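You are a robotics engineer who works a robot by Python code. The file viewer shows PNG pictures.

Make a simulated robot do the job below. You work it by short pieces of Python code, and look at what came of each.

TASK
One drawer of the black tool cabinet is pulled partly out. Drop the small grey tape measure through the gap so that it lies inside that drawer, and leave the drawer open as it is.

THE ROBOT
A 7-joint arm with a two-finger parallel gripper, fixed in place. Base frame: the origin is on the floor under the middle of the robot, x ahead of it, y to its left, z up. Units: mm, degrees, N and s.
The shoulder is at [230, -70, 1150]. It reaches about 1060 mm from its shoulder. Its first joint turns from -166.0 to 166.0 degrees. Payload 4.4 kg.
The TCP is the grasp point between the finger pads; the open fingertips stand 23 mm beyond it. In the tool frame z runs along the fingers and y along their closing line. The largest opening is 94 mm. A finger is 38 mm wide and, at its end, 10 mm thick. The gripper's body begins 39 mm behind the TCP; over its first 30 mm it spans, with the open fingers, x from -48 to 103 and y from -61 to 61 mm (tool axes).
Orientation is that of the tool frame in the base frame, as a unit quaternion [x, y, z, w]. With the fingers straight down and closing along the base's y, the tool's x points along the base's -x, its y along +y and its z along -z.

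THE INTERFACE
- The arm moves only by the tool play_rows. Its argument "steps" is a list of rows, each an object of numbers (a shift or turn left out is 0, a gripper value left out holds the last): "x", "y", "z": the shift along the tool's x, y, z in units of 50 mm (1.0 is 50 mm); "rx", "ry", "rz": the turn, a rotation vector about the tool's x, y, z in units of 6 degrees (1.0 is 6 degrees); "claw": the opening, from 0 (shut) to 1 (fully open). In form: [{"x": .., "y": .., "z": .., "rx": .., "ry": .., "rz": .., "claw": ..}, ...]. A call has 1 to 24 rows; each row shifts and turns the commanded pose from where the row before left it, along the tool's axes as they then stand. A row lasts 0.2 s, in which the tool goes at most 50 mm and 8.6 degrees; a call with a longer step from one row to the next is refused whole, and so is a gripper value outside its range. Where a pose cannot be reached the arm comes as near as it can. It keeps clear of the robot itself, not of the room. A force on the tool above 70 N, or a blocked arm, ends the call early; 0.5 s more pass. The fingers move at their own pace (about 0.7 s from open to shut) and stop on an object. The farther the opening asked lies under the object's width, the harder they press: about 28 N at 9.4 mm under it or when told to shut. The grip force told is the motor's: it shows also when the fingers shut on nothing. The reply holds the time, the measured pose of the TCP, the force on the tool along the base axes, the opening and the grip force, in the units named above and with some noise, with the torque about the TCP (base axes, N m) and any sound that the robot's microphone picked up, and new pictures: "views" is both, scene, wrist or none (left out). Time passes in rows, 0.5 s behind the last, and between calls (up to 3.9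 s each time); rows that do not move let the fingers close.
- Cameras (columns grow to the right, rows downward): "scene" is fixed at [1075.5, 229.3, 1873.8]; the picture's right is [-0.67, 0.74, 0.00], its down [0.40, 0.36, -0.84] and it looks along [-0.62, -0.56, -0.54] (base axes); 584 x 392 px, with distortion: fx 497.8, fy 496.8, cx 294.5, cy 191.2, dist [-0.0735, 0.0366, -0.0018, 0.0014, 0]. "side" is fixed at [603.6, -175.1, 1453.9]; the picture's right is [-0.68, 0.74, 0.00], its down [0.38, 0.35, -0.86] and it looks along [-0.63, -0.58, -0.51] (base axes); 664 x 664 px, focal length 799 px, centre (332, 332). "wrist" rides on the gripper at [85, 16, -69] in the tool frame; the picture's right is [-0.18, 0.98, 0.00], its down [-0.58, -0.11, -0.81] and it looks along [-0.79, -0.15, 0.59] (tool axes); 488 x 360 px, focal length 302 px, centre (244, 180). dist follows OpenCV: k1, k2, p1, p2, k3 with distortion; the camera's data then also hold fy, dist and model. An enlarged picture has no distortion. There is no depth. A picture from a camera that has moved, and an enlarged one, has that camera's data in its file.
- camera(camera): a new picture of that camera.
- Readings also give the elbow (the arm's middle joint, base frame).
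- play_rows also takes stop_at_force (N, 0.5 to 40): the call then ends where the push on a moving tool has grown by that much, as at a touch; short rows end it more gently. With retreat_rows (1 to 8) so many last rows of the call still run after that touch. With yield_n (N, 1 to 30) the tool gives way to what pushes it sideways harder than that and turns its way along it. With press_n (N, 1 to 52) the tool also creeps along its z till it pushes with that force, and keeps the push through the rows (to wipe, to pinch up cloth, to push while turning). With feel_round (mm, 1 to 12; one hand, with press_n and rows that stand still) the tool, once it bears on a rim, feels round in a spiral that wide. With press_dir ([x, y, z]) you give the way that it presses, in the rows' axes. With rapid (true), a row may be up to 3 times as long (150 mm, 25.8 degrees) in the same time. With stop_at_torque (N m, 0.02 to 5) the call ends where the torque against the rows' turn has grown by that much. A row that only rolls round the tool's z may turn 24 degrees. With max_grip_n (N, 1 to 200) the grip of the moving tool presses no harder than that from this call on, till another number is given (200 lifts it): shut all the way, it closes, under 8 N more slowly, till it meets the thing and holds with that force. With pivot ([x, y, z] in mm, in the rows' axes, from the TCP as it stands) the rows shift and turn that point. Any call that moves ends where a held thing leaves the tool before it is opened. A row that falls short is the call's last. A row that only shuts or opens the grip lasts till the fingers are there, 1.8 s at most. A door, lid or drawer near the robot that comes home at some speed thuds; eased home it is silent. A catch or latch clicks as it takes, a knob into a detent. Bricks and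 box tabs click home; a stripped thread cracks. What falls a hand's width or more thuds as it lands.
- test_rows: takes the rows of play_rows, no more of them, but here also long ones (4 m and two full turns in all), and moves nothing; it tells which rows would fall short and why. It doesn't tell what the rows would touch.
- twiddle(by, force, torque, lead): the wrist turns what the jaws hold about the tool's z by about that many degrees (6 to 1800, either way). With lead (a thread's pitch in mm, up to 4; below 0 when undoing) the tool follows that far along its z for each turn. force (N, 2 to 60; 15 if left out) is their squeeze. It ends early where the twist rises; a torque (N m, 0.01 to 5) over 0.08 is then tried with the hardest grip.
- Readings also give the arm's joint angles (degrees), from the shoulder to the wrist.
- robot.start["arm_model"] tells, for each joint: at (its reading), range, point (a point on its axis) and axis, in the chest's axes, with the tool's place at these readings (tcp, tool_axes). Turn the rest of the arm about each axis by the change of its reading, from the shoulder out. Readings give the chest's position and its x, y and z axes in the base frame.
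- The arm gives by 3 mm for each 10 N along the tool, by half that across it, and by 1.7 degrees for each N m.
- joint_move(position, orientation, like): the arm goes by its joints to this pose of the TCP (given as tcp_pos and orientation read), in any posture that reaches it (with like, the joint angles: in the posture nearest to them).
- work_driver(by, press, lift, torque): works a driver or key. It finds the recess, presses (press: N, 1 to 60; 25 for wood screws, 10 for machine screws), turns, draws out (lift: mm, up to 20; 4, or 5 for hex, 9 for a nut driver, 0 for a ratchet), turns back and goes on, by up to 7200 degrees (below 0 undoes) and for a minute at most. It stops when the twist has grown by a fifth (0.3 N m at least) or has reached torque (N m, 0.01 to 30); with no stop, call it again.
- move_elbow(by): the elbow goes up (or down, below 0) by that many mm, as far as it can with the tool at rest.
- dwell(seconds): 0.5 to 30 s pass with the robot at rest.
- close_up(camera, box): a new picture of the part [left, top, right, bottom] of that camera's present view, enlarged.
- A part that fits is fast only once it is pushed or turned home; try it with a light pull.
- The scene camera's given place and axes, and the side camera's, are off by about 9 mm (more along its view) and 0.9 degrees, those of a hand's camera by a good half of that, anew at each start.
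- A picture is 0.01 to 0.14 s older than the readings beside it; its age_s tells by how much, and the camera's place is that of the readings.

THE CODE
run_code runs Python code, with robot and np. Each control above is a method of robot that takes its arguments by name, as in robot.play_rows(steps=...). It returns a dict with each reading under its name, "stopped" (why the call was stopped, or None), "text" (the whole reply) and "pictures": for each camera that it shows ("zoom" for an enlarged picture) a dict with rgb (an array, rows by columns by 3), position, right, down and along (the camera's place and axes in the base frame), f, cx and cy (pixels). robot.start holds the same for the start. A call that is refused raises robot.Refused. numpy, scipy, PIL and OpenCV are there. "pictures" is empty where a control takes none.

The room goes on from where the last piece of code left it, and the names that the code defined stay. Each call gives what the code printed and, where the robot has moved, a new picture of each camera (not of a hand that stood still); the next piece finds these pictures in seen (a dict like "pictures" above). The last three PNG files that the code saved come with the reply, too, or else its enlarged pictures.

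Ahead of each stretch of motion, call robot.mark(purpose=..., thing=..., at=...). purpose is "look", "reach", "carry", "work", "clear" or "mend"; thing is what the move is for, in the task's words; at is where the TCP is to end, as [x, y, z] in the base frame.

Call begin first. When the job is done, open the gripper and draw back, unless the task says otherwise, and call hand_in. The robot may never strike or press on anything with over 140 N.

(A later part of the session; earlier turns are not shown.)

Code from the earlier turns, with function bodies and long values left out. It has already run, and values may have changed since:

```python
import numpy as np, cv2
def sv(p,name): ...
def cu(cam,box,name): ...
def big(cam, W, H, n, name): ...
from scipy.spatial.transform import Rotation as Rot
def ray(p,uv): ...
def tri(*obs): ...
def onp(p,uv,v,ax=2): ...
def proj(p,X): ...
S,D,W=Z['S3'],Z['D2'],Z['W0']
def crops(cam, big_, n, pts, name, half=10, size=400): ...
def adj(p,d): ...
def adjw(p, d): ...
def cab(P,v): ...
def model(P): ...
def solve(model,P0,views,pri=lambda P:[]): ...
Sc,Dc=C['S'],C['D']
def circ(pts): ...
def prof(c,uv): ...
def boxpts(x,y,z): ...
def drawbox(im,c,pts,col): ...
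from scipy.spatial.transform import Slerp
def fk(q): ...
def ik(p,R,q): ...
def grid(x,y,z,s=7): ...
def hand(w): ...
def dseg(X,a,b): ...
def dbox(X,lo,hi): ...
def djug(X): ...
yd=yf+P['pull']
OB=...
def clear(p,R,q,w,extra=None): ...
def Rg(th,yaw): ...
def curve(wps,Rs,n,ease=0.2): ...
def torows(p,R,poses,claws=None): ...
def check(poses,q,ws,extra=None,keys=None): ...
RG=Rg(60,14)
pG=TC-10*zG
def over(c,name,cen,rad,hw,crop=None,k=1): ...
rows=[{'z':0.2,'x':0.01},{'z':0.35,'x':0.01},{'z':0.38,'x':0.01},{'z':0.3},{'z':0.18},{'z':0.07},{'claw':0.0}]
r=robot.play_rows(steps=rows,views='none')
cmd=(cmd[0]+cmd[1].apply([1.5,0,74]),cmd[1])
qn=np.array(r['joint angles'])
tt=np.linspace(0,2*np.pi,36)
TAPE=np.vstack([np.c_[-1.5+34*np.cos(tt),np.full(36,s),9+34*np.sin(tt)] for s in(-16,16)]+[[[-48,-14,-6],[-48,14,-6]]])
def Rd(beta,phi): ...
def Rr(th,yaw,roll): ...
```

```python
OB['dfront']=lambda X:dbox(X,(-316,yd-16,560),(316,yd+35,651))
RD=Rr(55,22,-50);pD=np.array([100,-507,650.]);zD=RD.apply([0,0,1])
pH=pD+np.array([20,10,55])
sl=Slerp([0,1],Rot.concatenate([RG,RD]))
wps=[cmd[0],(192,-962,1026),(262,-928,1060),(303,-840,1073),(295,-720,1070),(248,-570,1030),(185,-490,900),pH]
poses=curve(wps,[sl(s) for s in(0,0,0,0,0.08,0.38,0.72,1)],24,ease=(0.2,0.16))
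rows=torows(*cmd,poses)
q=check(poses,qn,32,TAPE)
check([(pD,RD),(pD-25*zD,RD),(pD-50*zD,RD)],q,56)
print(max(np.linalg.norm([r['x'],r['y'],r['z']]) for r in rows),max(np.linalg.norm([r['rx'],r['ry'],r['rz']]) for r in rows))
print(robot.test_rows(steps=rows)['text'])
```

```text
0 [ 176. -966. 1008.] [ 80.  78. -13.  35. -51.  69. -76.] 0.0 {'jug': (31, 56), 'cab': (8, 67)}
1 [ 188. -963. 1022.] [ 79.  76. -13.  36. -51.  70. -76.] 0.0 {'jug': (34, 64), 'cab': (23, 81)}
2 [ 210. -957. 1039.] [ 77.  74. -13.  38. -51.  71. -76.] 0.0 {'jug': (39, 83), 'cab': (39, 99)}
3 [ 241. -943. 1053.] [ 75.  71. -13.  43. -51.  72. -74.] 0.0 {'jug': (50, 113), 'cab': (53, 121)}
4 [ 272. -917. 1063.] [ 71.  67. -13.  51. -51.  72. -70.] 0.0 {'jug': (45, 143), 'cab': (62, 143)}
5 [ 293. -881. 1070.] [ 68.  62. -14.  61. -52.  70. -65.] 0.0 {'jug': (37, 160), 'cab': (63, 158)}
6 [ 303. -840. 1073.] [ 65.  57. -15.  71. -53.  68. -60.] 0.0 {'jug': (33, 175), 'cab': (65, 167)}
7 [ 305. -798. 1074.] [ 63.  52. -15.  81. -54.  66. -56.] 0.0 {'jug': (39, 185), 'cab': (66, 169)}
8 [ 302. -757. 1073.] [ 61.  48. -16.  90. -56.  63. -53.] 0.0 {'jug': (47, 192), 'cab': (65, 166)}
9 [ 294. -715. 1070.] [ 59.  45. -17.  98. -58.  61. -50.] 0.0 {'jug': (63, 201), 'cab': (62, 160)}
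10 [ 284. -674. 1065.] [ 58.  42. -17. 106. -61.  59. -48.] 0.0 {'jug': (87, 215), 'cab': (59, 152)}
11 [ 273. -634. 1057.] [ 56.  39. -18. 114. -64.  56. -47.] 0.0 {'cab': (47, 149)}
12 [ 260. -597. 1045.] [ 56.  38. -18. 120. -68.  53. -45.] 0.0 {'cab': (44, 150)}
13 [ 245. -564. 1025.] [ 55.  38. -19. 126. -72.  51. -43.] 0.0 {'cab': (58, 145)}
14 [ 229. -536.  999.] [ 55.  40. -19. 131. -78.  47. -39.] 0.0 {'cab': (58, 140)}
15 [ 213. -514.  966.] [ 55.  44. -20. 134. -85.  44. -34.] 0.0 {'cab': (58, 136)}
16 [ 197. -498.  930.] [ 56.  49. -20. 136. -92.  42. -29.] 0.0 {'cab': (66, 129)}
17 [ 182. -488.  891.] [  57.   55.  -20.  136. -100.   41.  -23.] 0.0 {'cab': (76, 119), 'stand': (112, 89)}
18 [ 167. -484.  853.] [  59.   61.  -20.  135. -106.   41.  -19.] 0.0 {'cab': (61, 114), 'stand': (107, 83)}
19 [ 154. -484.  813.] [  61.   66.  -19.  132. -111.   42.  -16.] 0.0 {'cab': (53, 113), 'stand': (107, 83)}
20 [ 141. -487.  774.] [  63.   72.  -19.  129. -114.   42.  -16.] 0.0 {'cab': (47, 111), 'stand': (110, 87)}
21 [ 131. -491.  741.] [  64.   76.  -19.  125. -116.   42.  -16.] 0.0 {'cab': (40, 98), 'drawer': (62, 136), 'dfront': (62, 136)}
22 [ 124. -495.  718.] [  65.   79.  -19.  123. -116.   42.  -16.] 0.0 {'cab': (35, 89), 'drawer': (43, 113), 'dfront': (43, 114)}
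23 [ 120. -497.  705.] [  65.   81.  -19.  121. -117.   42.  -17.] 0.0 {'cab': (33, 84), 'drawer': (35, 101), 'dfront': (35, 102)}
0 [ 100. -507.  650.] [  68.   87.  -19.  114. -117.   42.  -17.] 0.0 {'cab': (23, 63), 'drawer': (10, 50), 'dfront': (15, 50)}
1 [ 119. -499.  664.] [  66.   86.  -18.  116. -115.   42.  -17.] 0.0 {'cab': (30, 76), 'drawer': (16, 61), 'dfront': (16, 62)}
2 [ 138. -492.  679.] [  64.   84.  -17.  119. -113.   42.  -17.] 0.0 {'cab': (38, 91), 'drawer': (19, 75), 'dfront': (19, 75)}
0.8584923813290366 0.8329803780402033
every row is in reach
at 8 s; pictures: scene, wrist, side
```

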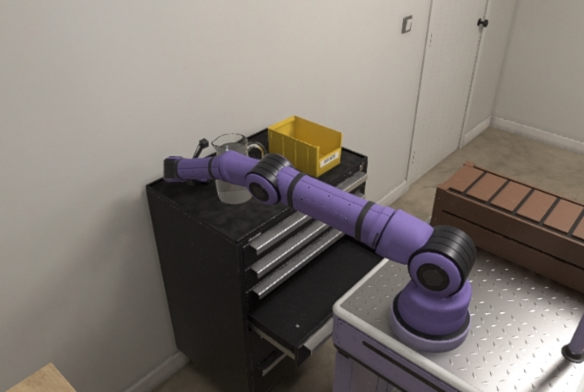

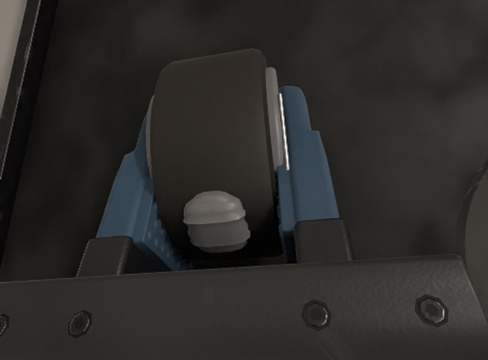

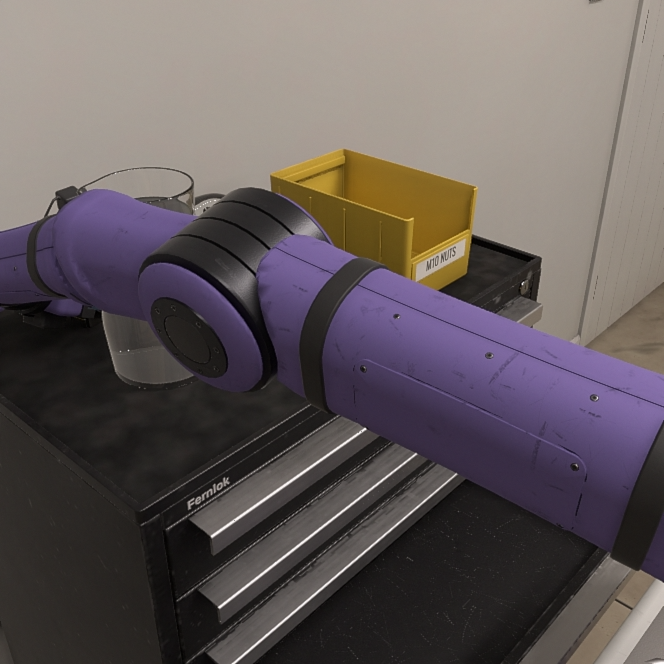

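```python
wps=[cmd[0],(193,-962,1025),(270,-930,1060),(315,-840,1074),(302,-720,1073),(250,-568,1032),(185,-490,900),pH]
poses=curve(wps,[sl(s) for s in(0,0,0,0,0.08,0.38,0.72,1)],24,ease=(0.2,0.16))
rows=torows(*cmd,poses)
q=qn;mj=[]
for p,R in poses:
    q,e=ik(p,R,q);mj.append(min(clear(p,R,q,32,TAPE)['jug']))
print(mj[:10]);assert min(mj)>=30
robot.mark(purpose='carry',thing='small grey tape measure',at=[float(a) for a in pD])
r=robot.play_rows(steps=rows,views='none');print(r['text'])
cmd=poses[-1]
W2=big('wrist',488,360,2,'W2');S2=cu('scene',[230,200,410,380],'S2')
```

```text
[31, 34, 40, 54, 53, 48, 45, 49, 55, 66]
t: 13.2
tcp_pos: [118.8, -494.2, 706.3]
orientation: [-0.523, 0.717, 0.113, -0.447]
ft_force: [0.2, -1.0, 0.5]
moment: [0.01, 0.0, 0.0]
width: 0.0
finger_force: 22.1
joint angles: [66.9, 79.9, -17.4, 121.7, -116.8, 43.4, -17.6]
elbow: [402.3, -504.6, 1192.1]
joints allow a turn about the tool's z of: [250.0, -220.0]
chest position: [231.3, -1.6, 1150.0]
chest axes: [[1.0, 0.0, -0.0009], [0.0, 1.0, 0.0013], [0.0009, -0.0013, 1.0]]
stopped in row 24: the held thing left the tool; the commanded pose is now the measured one
at 13 s; pictures: scene, wrist, side, W2.png, S2.png
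```

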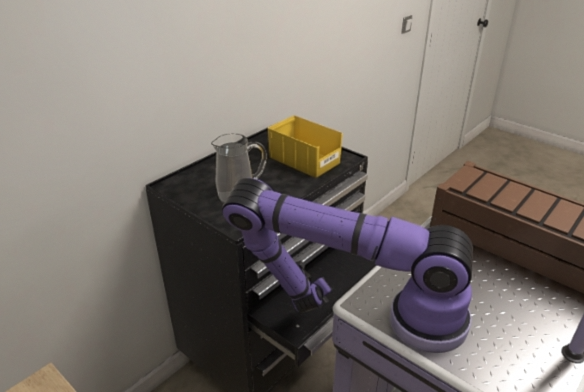

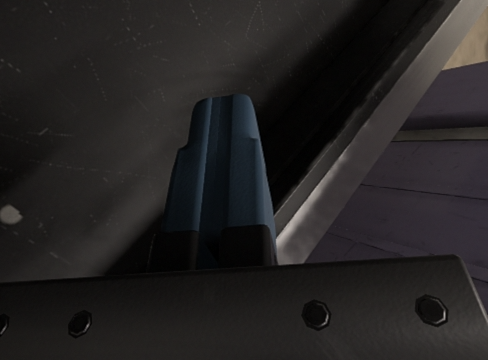

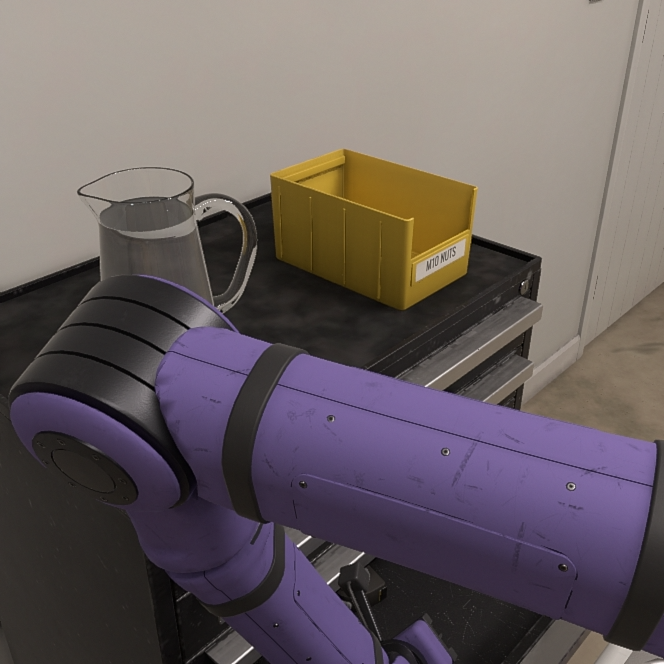

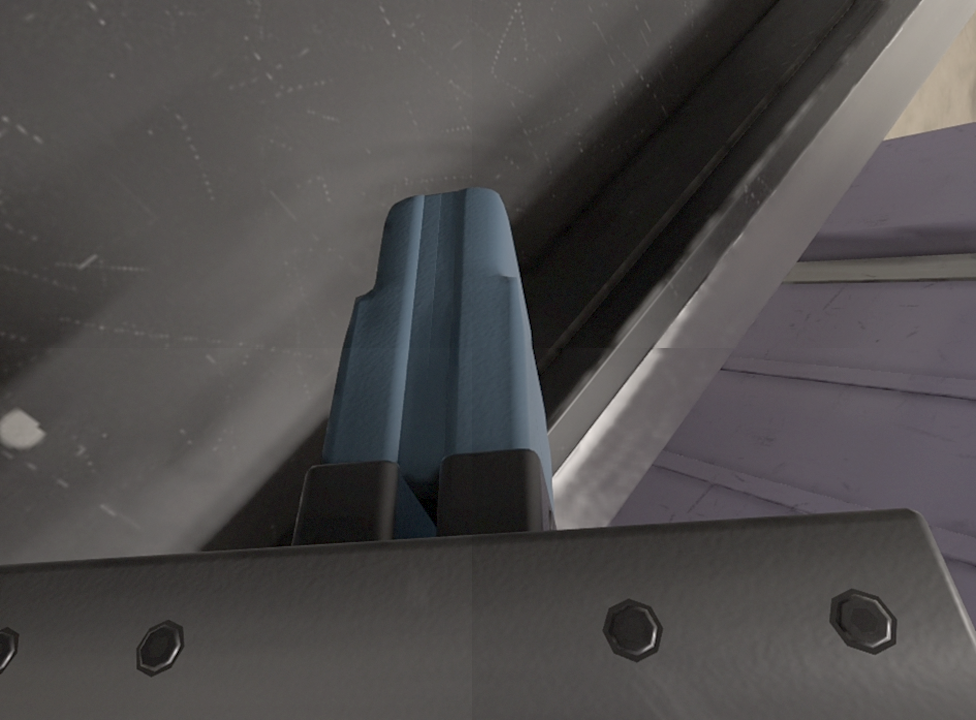

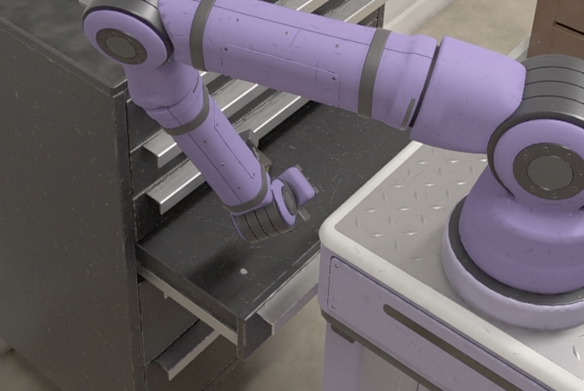

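```python
a=cu('side',[315,535,435,655],'a');b=cu('scene',[280,240,350,300],'b')
print(onp(Dc,(750,1190),600))
```

```text
[  19.2 -631.1  600. ]
at 13 s; pictures: a.png, b.png
```

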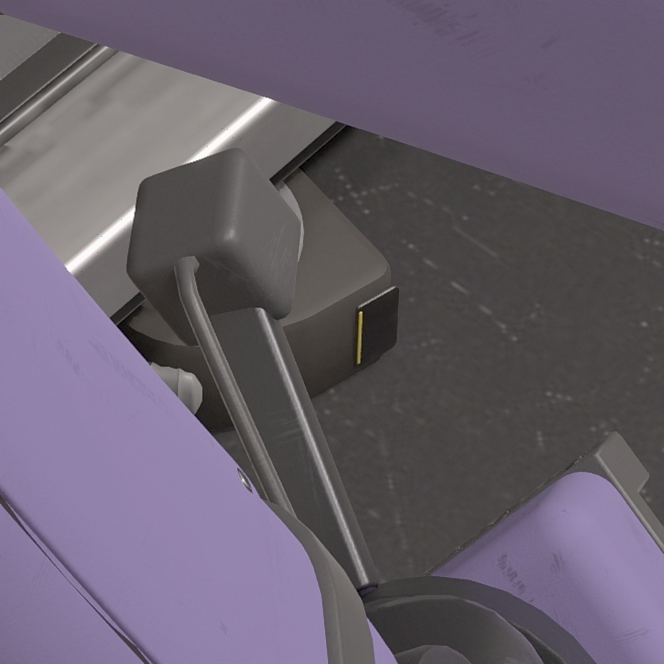

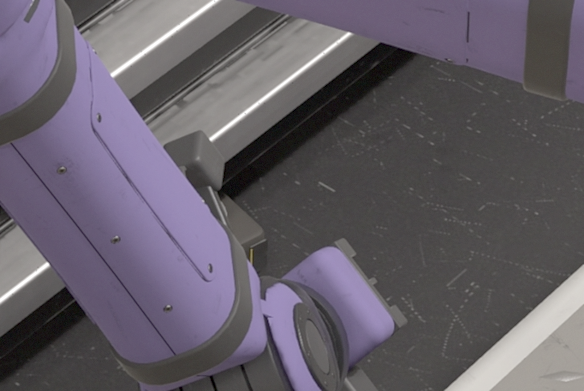

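```python
cmd=(np.array(r['tcp_pos']),Rot.from_quat(r['orientation']));qn=np.array(r['joint angles'])
pE=np.array([170,-480,1080.]);RE=Rg(15,5);s2=Slerp([0,1],Rot.concatenate([cmd[1],RE]))
poses=curve([cmd[0],(140,-486,850),pE],[s2(0),s2(0.35),s2(1)],14,ease=0.25)
ws=np.interp(np.arange(14),[0,5,14],[15,94,94])
rows=torows(*cmd,poses,ws/94)
check(poses,qn,ws)
print(max(np.linalg.norm([r_['x'],r_['y'],r_['z']]) for r_ in rows),max(np.linalg.norm([r_['rx'],r_['ry'],r_['rz']]) for r_ in rows))
print(robot.test_rows(steps=rows)['text'])
```

```text
0 [ 120. -494.  715.] [  67.   79.  -17.  123. -117.   43.  -17.] 0.0 {'cab': (36, 85), 'drawer': (55, 113), 'dfront': (55, 114)}
1 [ 123. -493.  733.] [  68.   76.  -17.  124. -116.   41.  -17.] 0.0 {'cab': (37, 88), 'drawer': (73, 135), 'dfront': (73, 136)}
2 [ 127. -491.  761.] [  69.   71.  -17.  127. -115.   39.  -16.] 0.0 {'cab': (39, 95)}
3 [ 132. -489.  794.] [  70.   65.  -16.  130. -113.   36.  -16.] 0.0 {'cab': (42, 89)}
4 [ 137. -487.  827.] [  70.   59.  -17.  132. -109.   32.  -18.] 0.0 {'cab': (47, 84)}
5 [ 141. -486.  860.] [  70.   53.  -17.  134. -104.   28.  -21.] 0.0 {'cab': (58, 91)}
6 [ 146. -484.  893.] [ 70.  47. -18. 135. -95.  24. -26.] 0.0 {'cab': (57, 110)}
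7 [ 150. -483.  926.] [ 71.  41. -18. 136. -83.  22. -36.] 0.0 {'cab': (56, 136)}
8 [ 155. -482.  959.] [ 75.  35. -15. 137. -71.  23. -46.] 0.0 {'cab': (60, 161)}
9 [ 159. -482.  992.] [ 81.  29. -10. 137. -59.  25. -54.] 0.0 {'cab': (74, 190)}
10 [ 163. -481. 1025.] [ 86.  23.  -5. 136. -48.  27. -61.] 0.0 {}
11 [ 167. -480. 1053.] [ 90.  19.  -1. 136. -39.  30. -66.] 0.0 {}
12 [ 169. -480. 1071.] [ 93.  17.   1. 135. -33.  31. -69.] 0.0 {}
13 [ 170. -480. 1080.] [ 94.  15.   2. 135. -30.  32. -71.] 0.0 {}
0.6687762784369673 1.216449939496073
every row is in reach
at 13 s; pictures: scene, wrist, side
```

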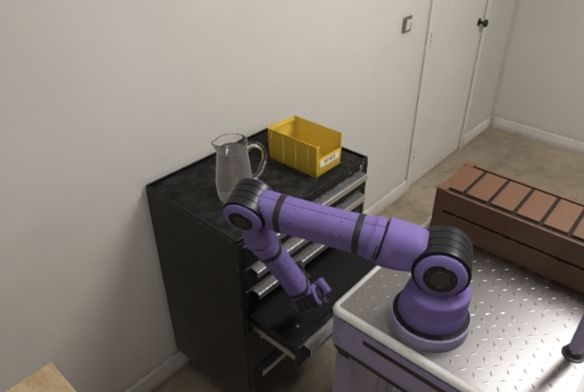

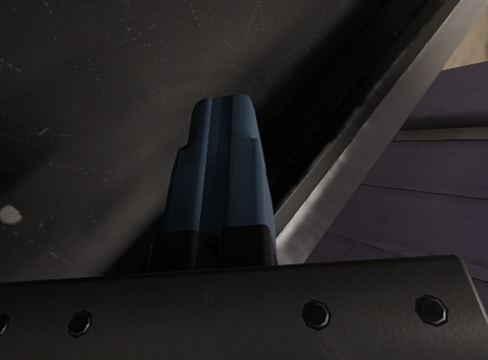

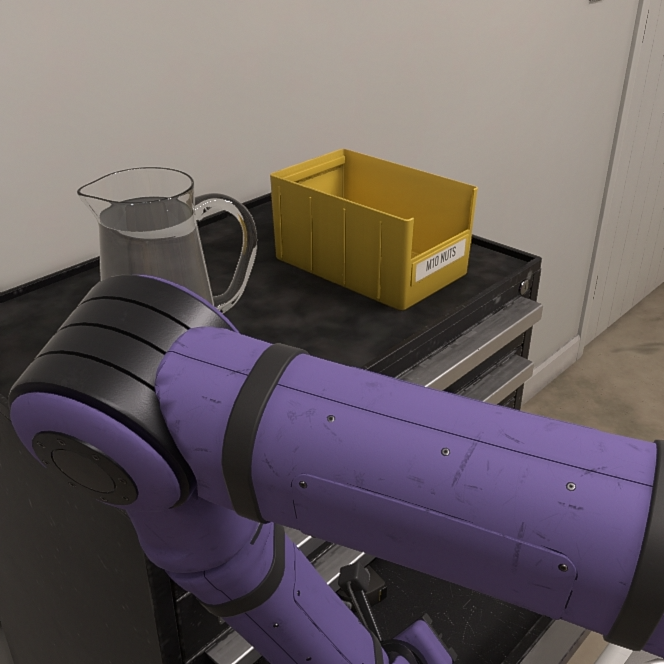

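```python
robot.mark(purpose='clear',thing='small grey tape measure',at=[float(a) for a in pE])
r=robot.play_rows(steps=rows,views='none');print(r['text'])
a=cu('side',[300,525,430,655],'a')
crops('scene',S,3,[(895,1045),(925,820),(660,430),(810,385)],'c1.png',half=30)
crops('side',D,2,[(1285,1045),(300,400),(330,750),(550,350)],'c2.png',half=50)
```

```text
t: 17.2
tcp_pos: [171.1, -481.5, 1079.2]
orientation: [-0.045, 0.99, -0.004, -0.13]
ft_force: [-0.4, -0.4, 0.2]
moment: [0.0, -0.02, -0.02]
width: 94.2
finger_force: 0.0
joint angles: [93.2, 15.5, 1.3, 134.7, -30.0, 31.7, -71.1]
elbow: [223.3, -234.0, 1588.1]
joints allow a turn about the tool's z of: [340.0, -140.0]
chest position: [232.3, -2.1, 1150.0]
chest axes: [[1.0, 0.0, -0.0008], [0.0, 1.0, 0.0009], [0.0008, -0.0009, 1.0]]
at 17 s; pictures: scene, wrist, side, a.png, c1.png, c2.png
```

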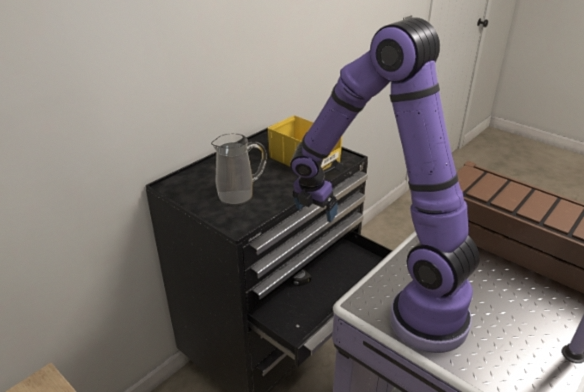

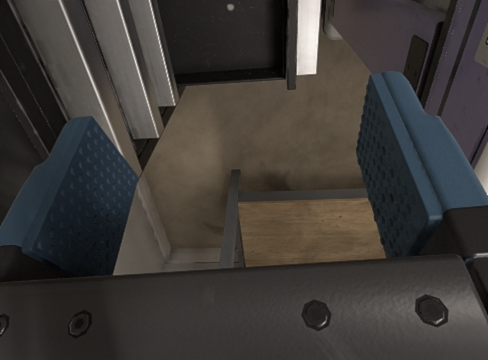

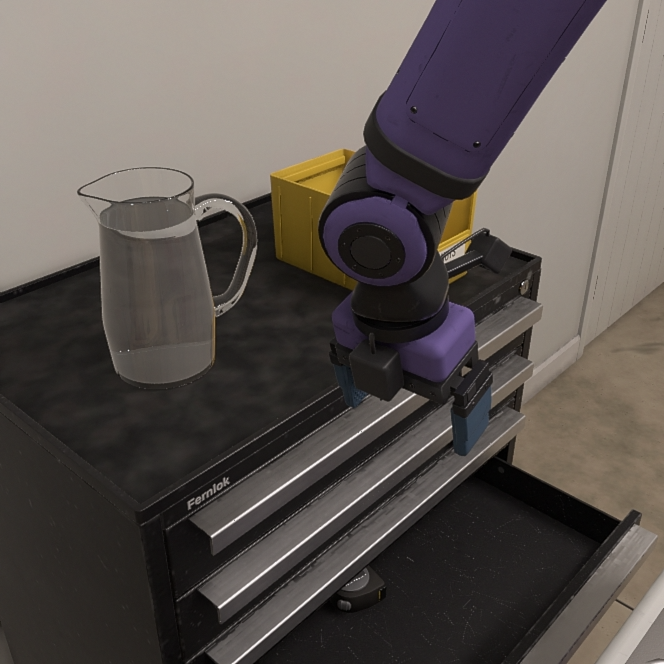

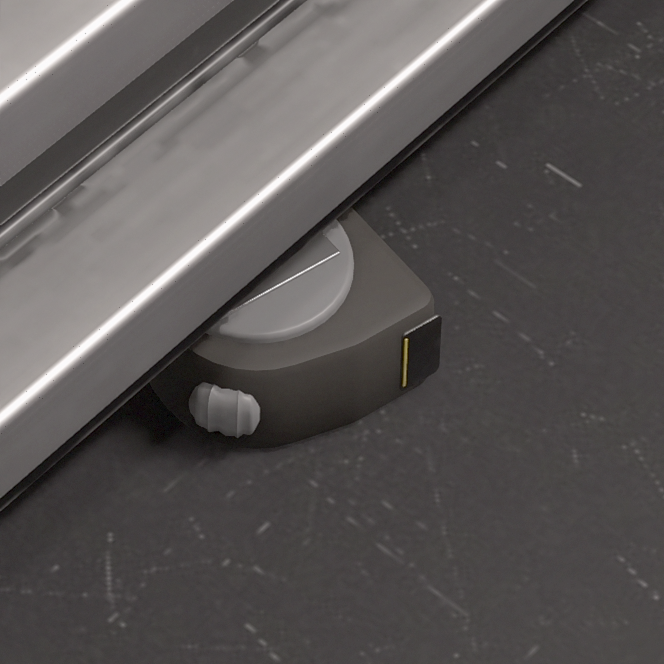

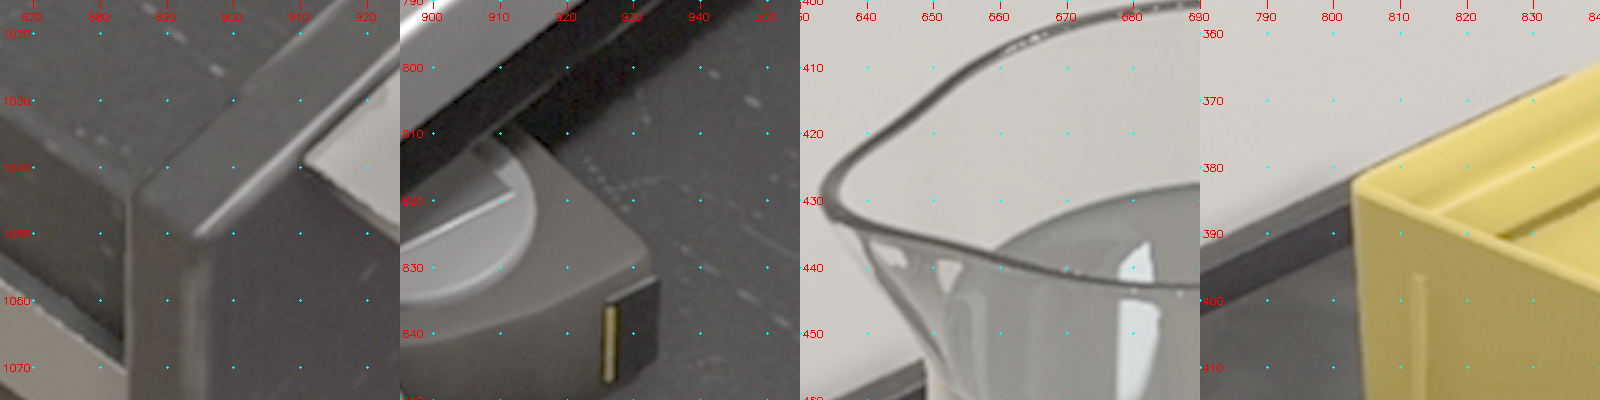

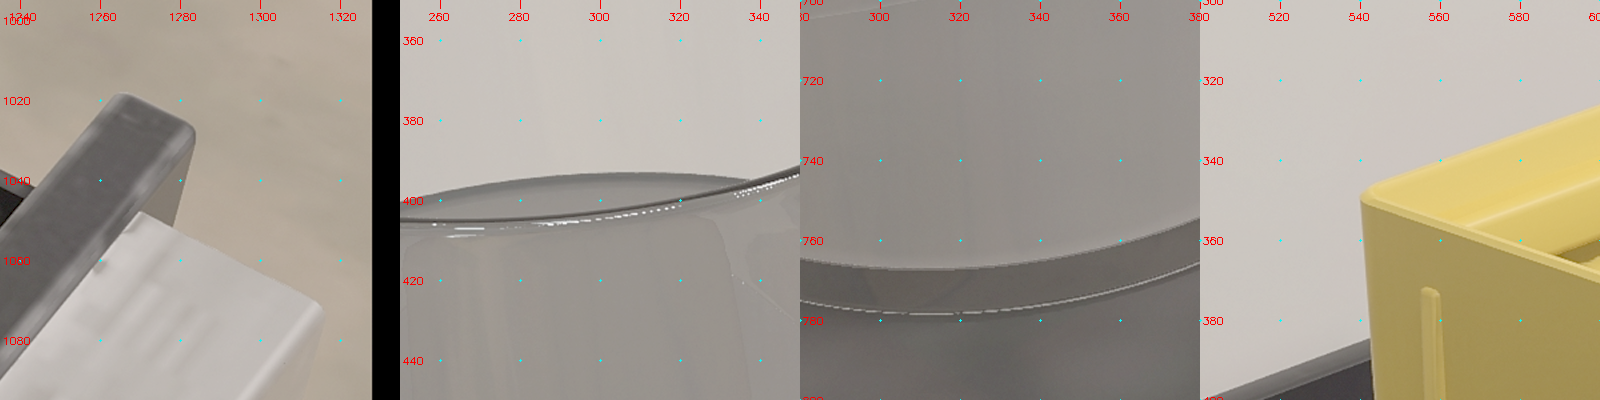

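Request:
hand_in()

```text
Handed in.
```

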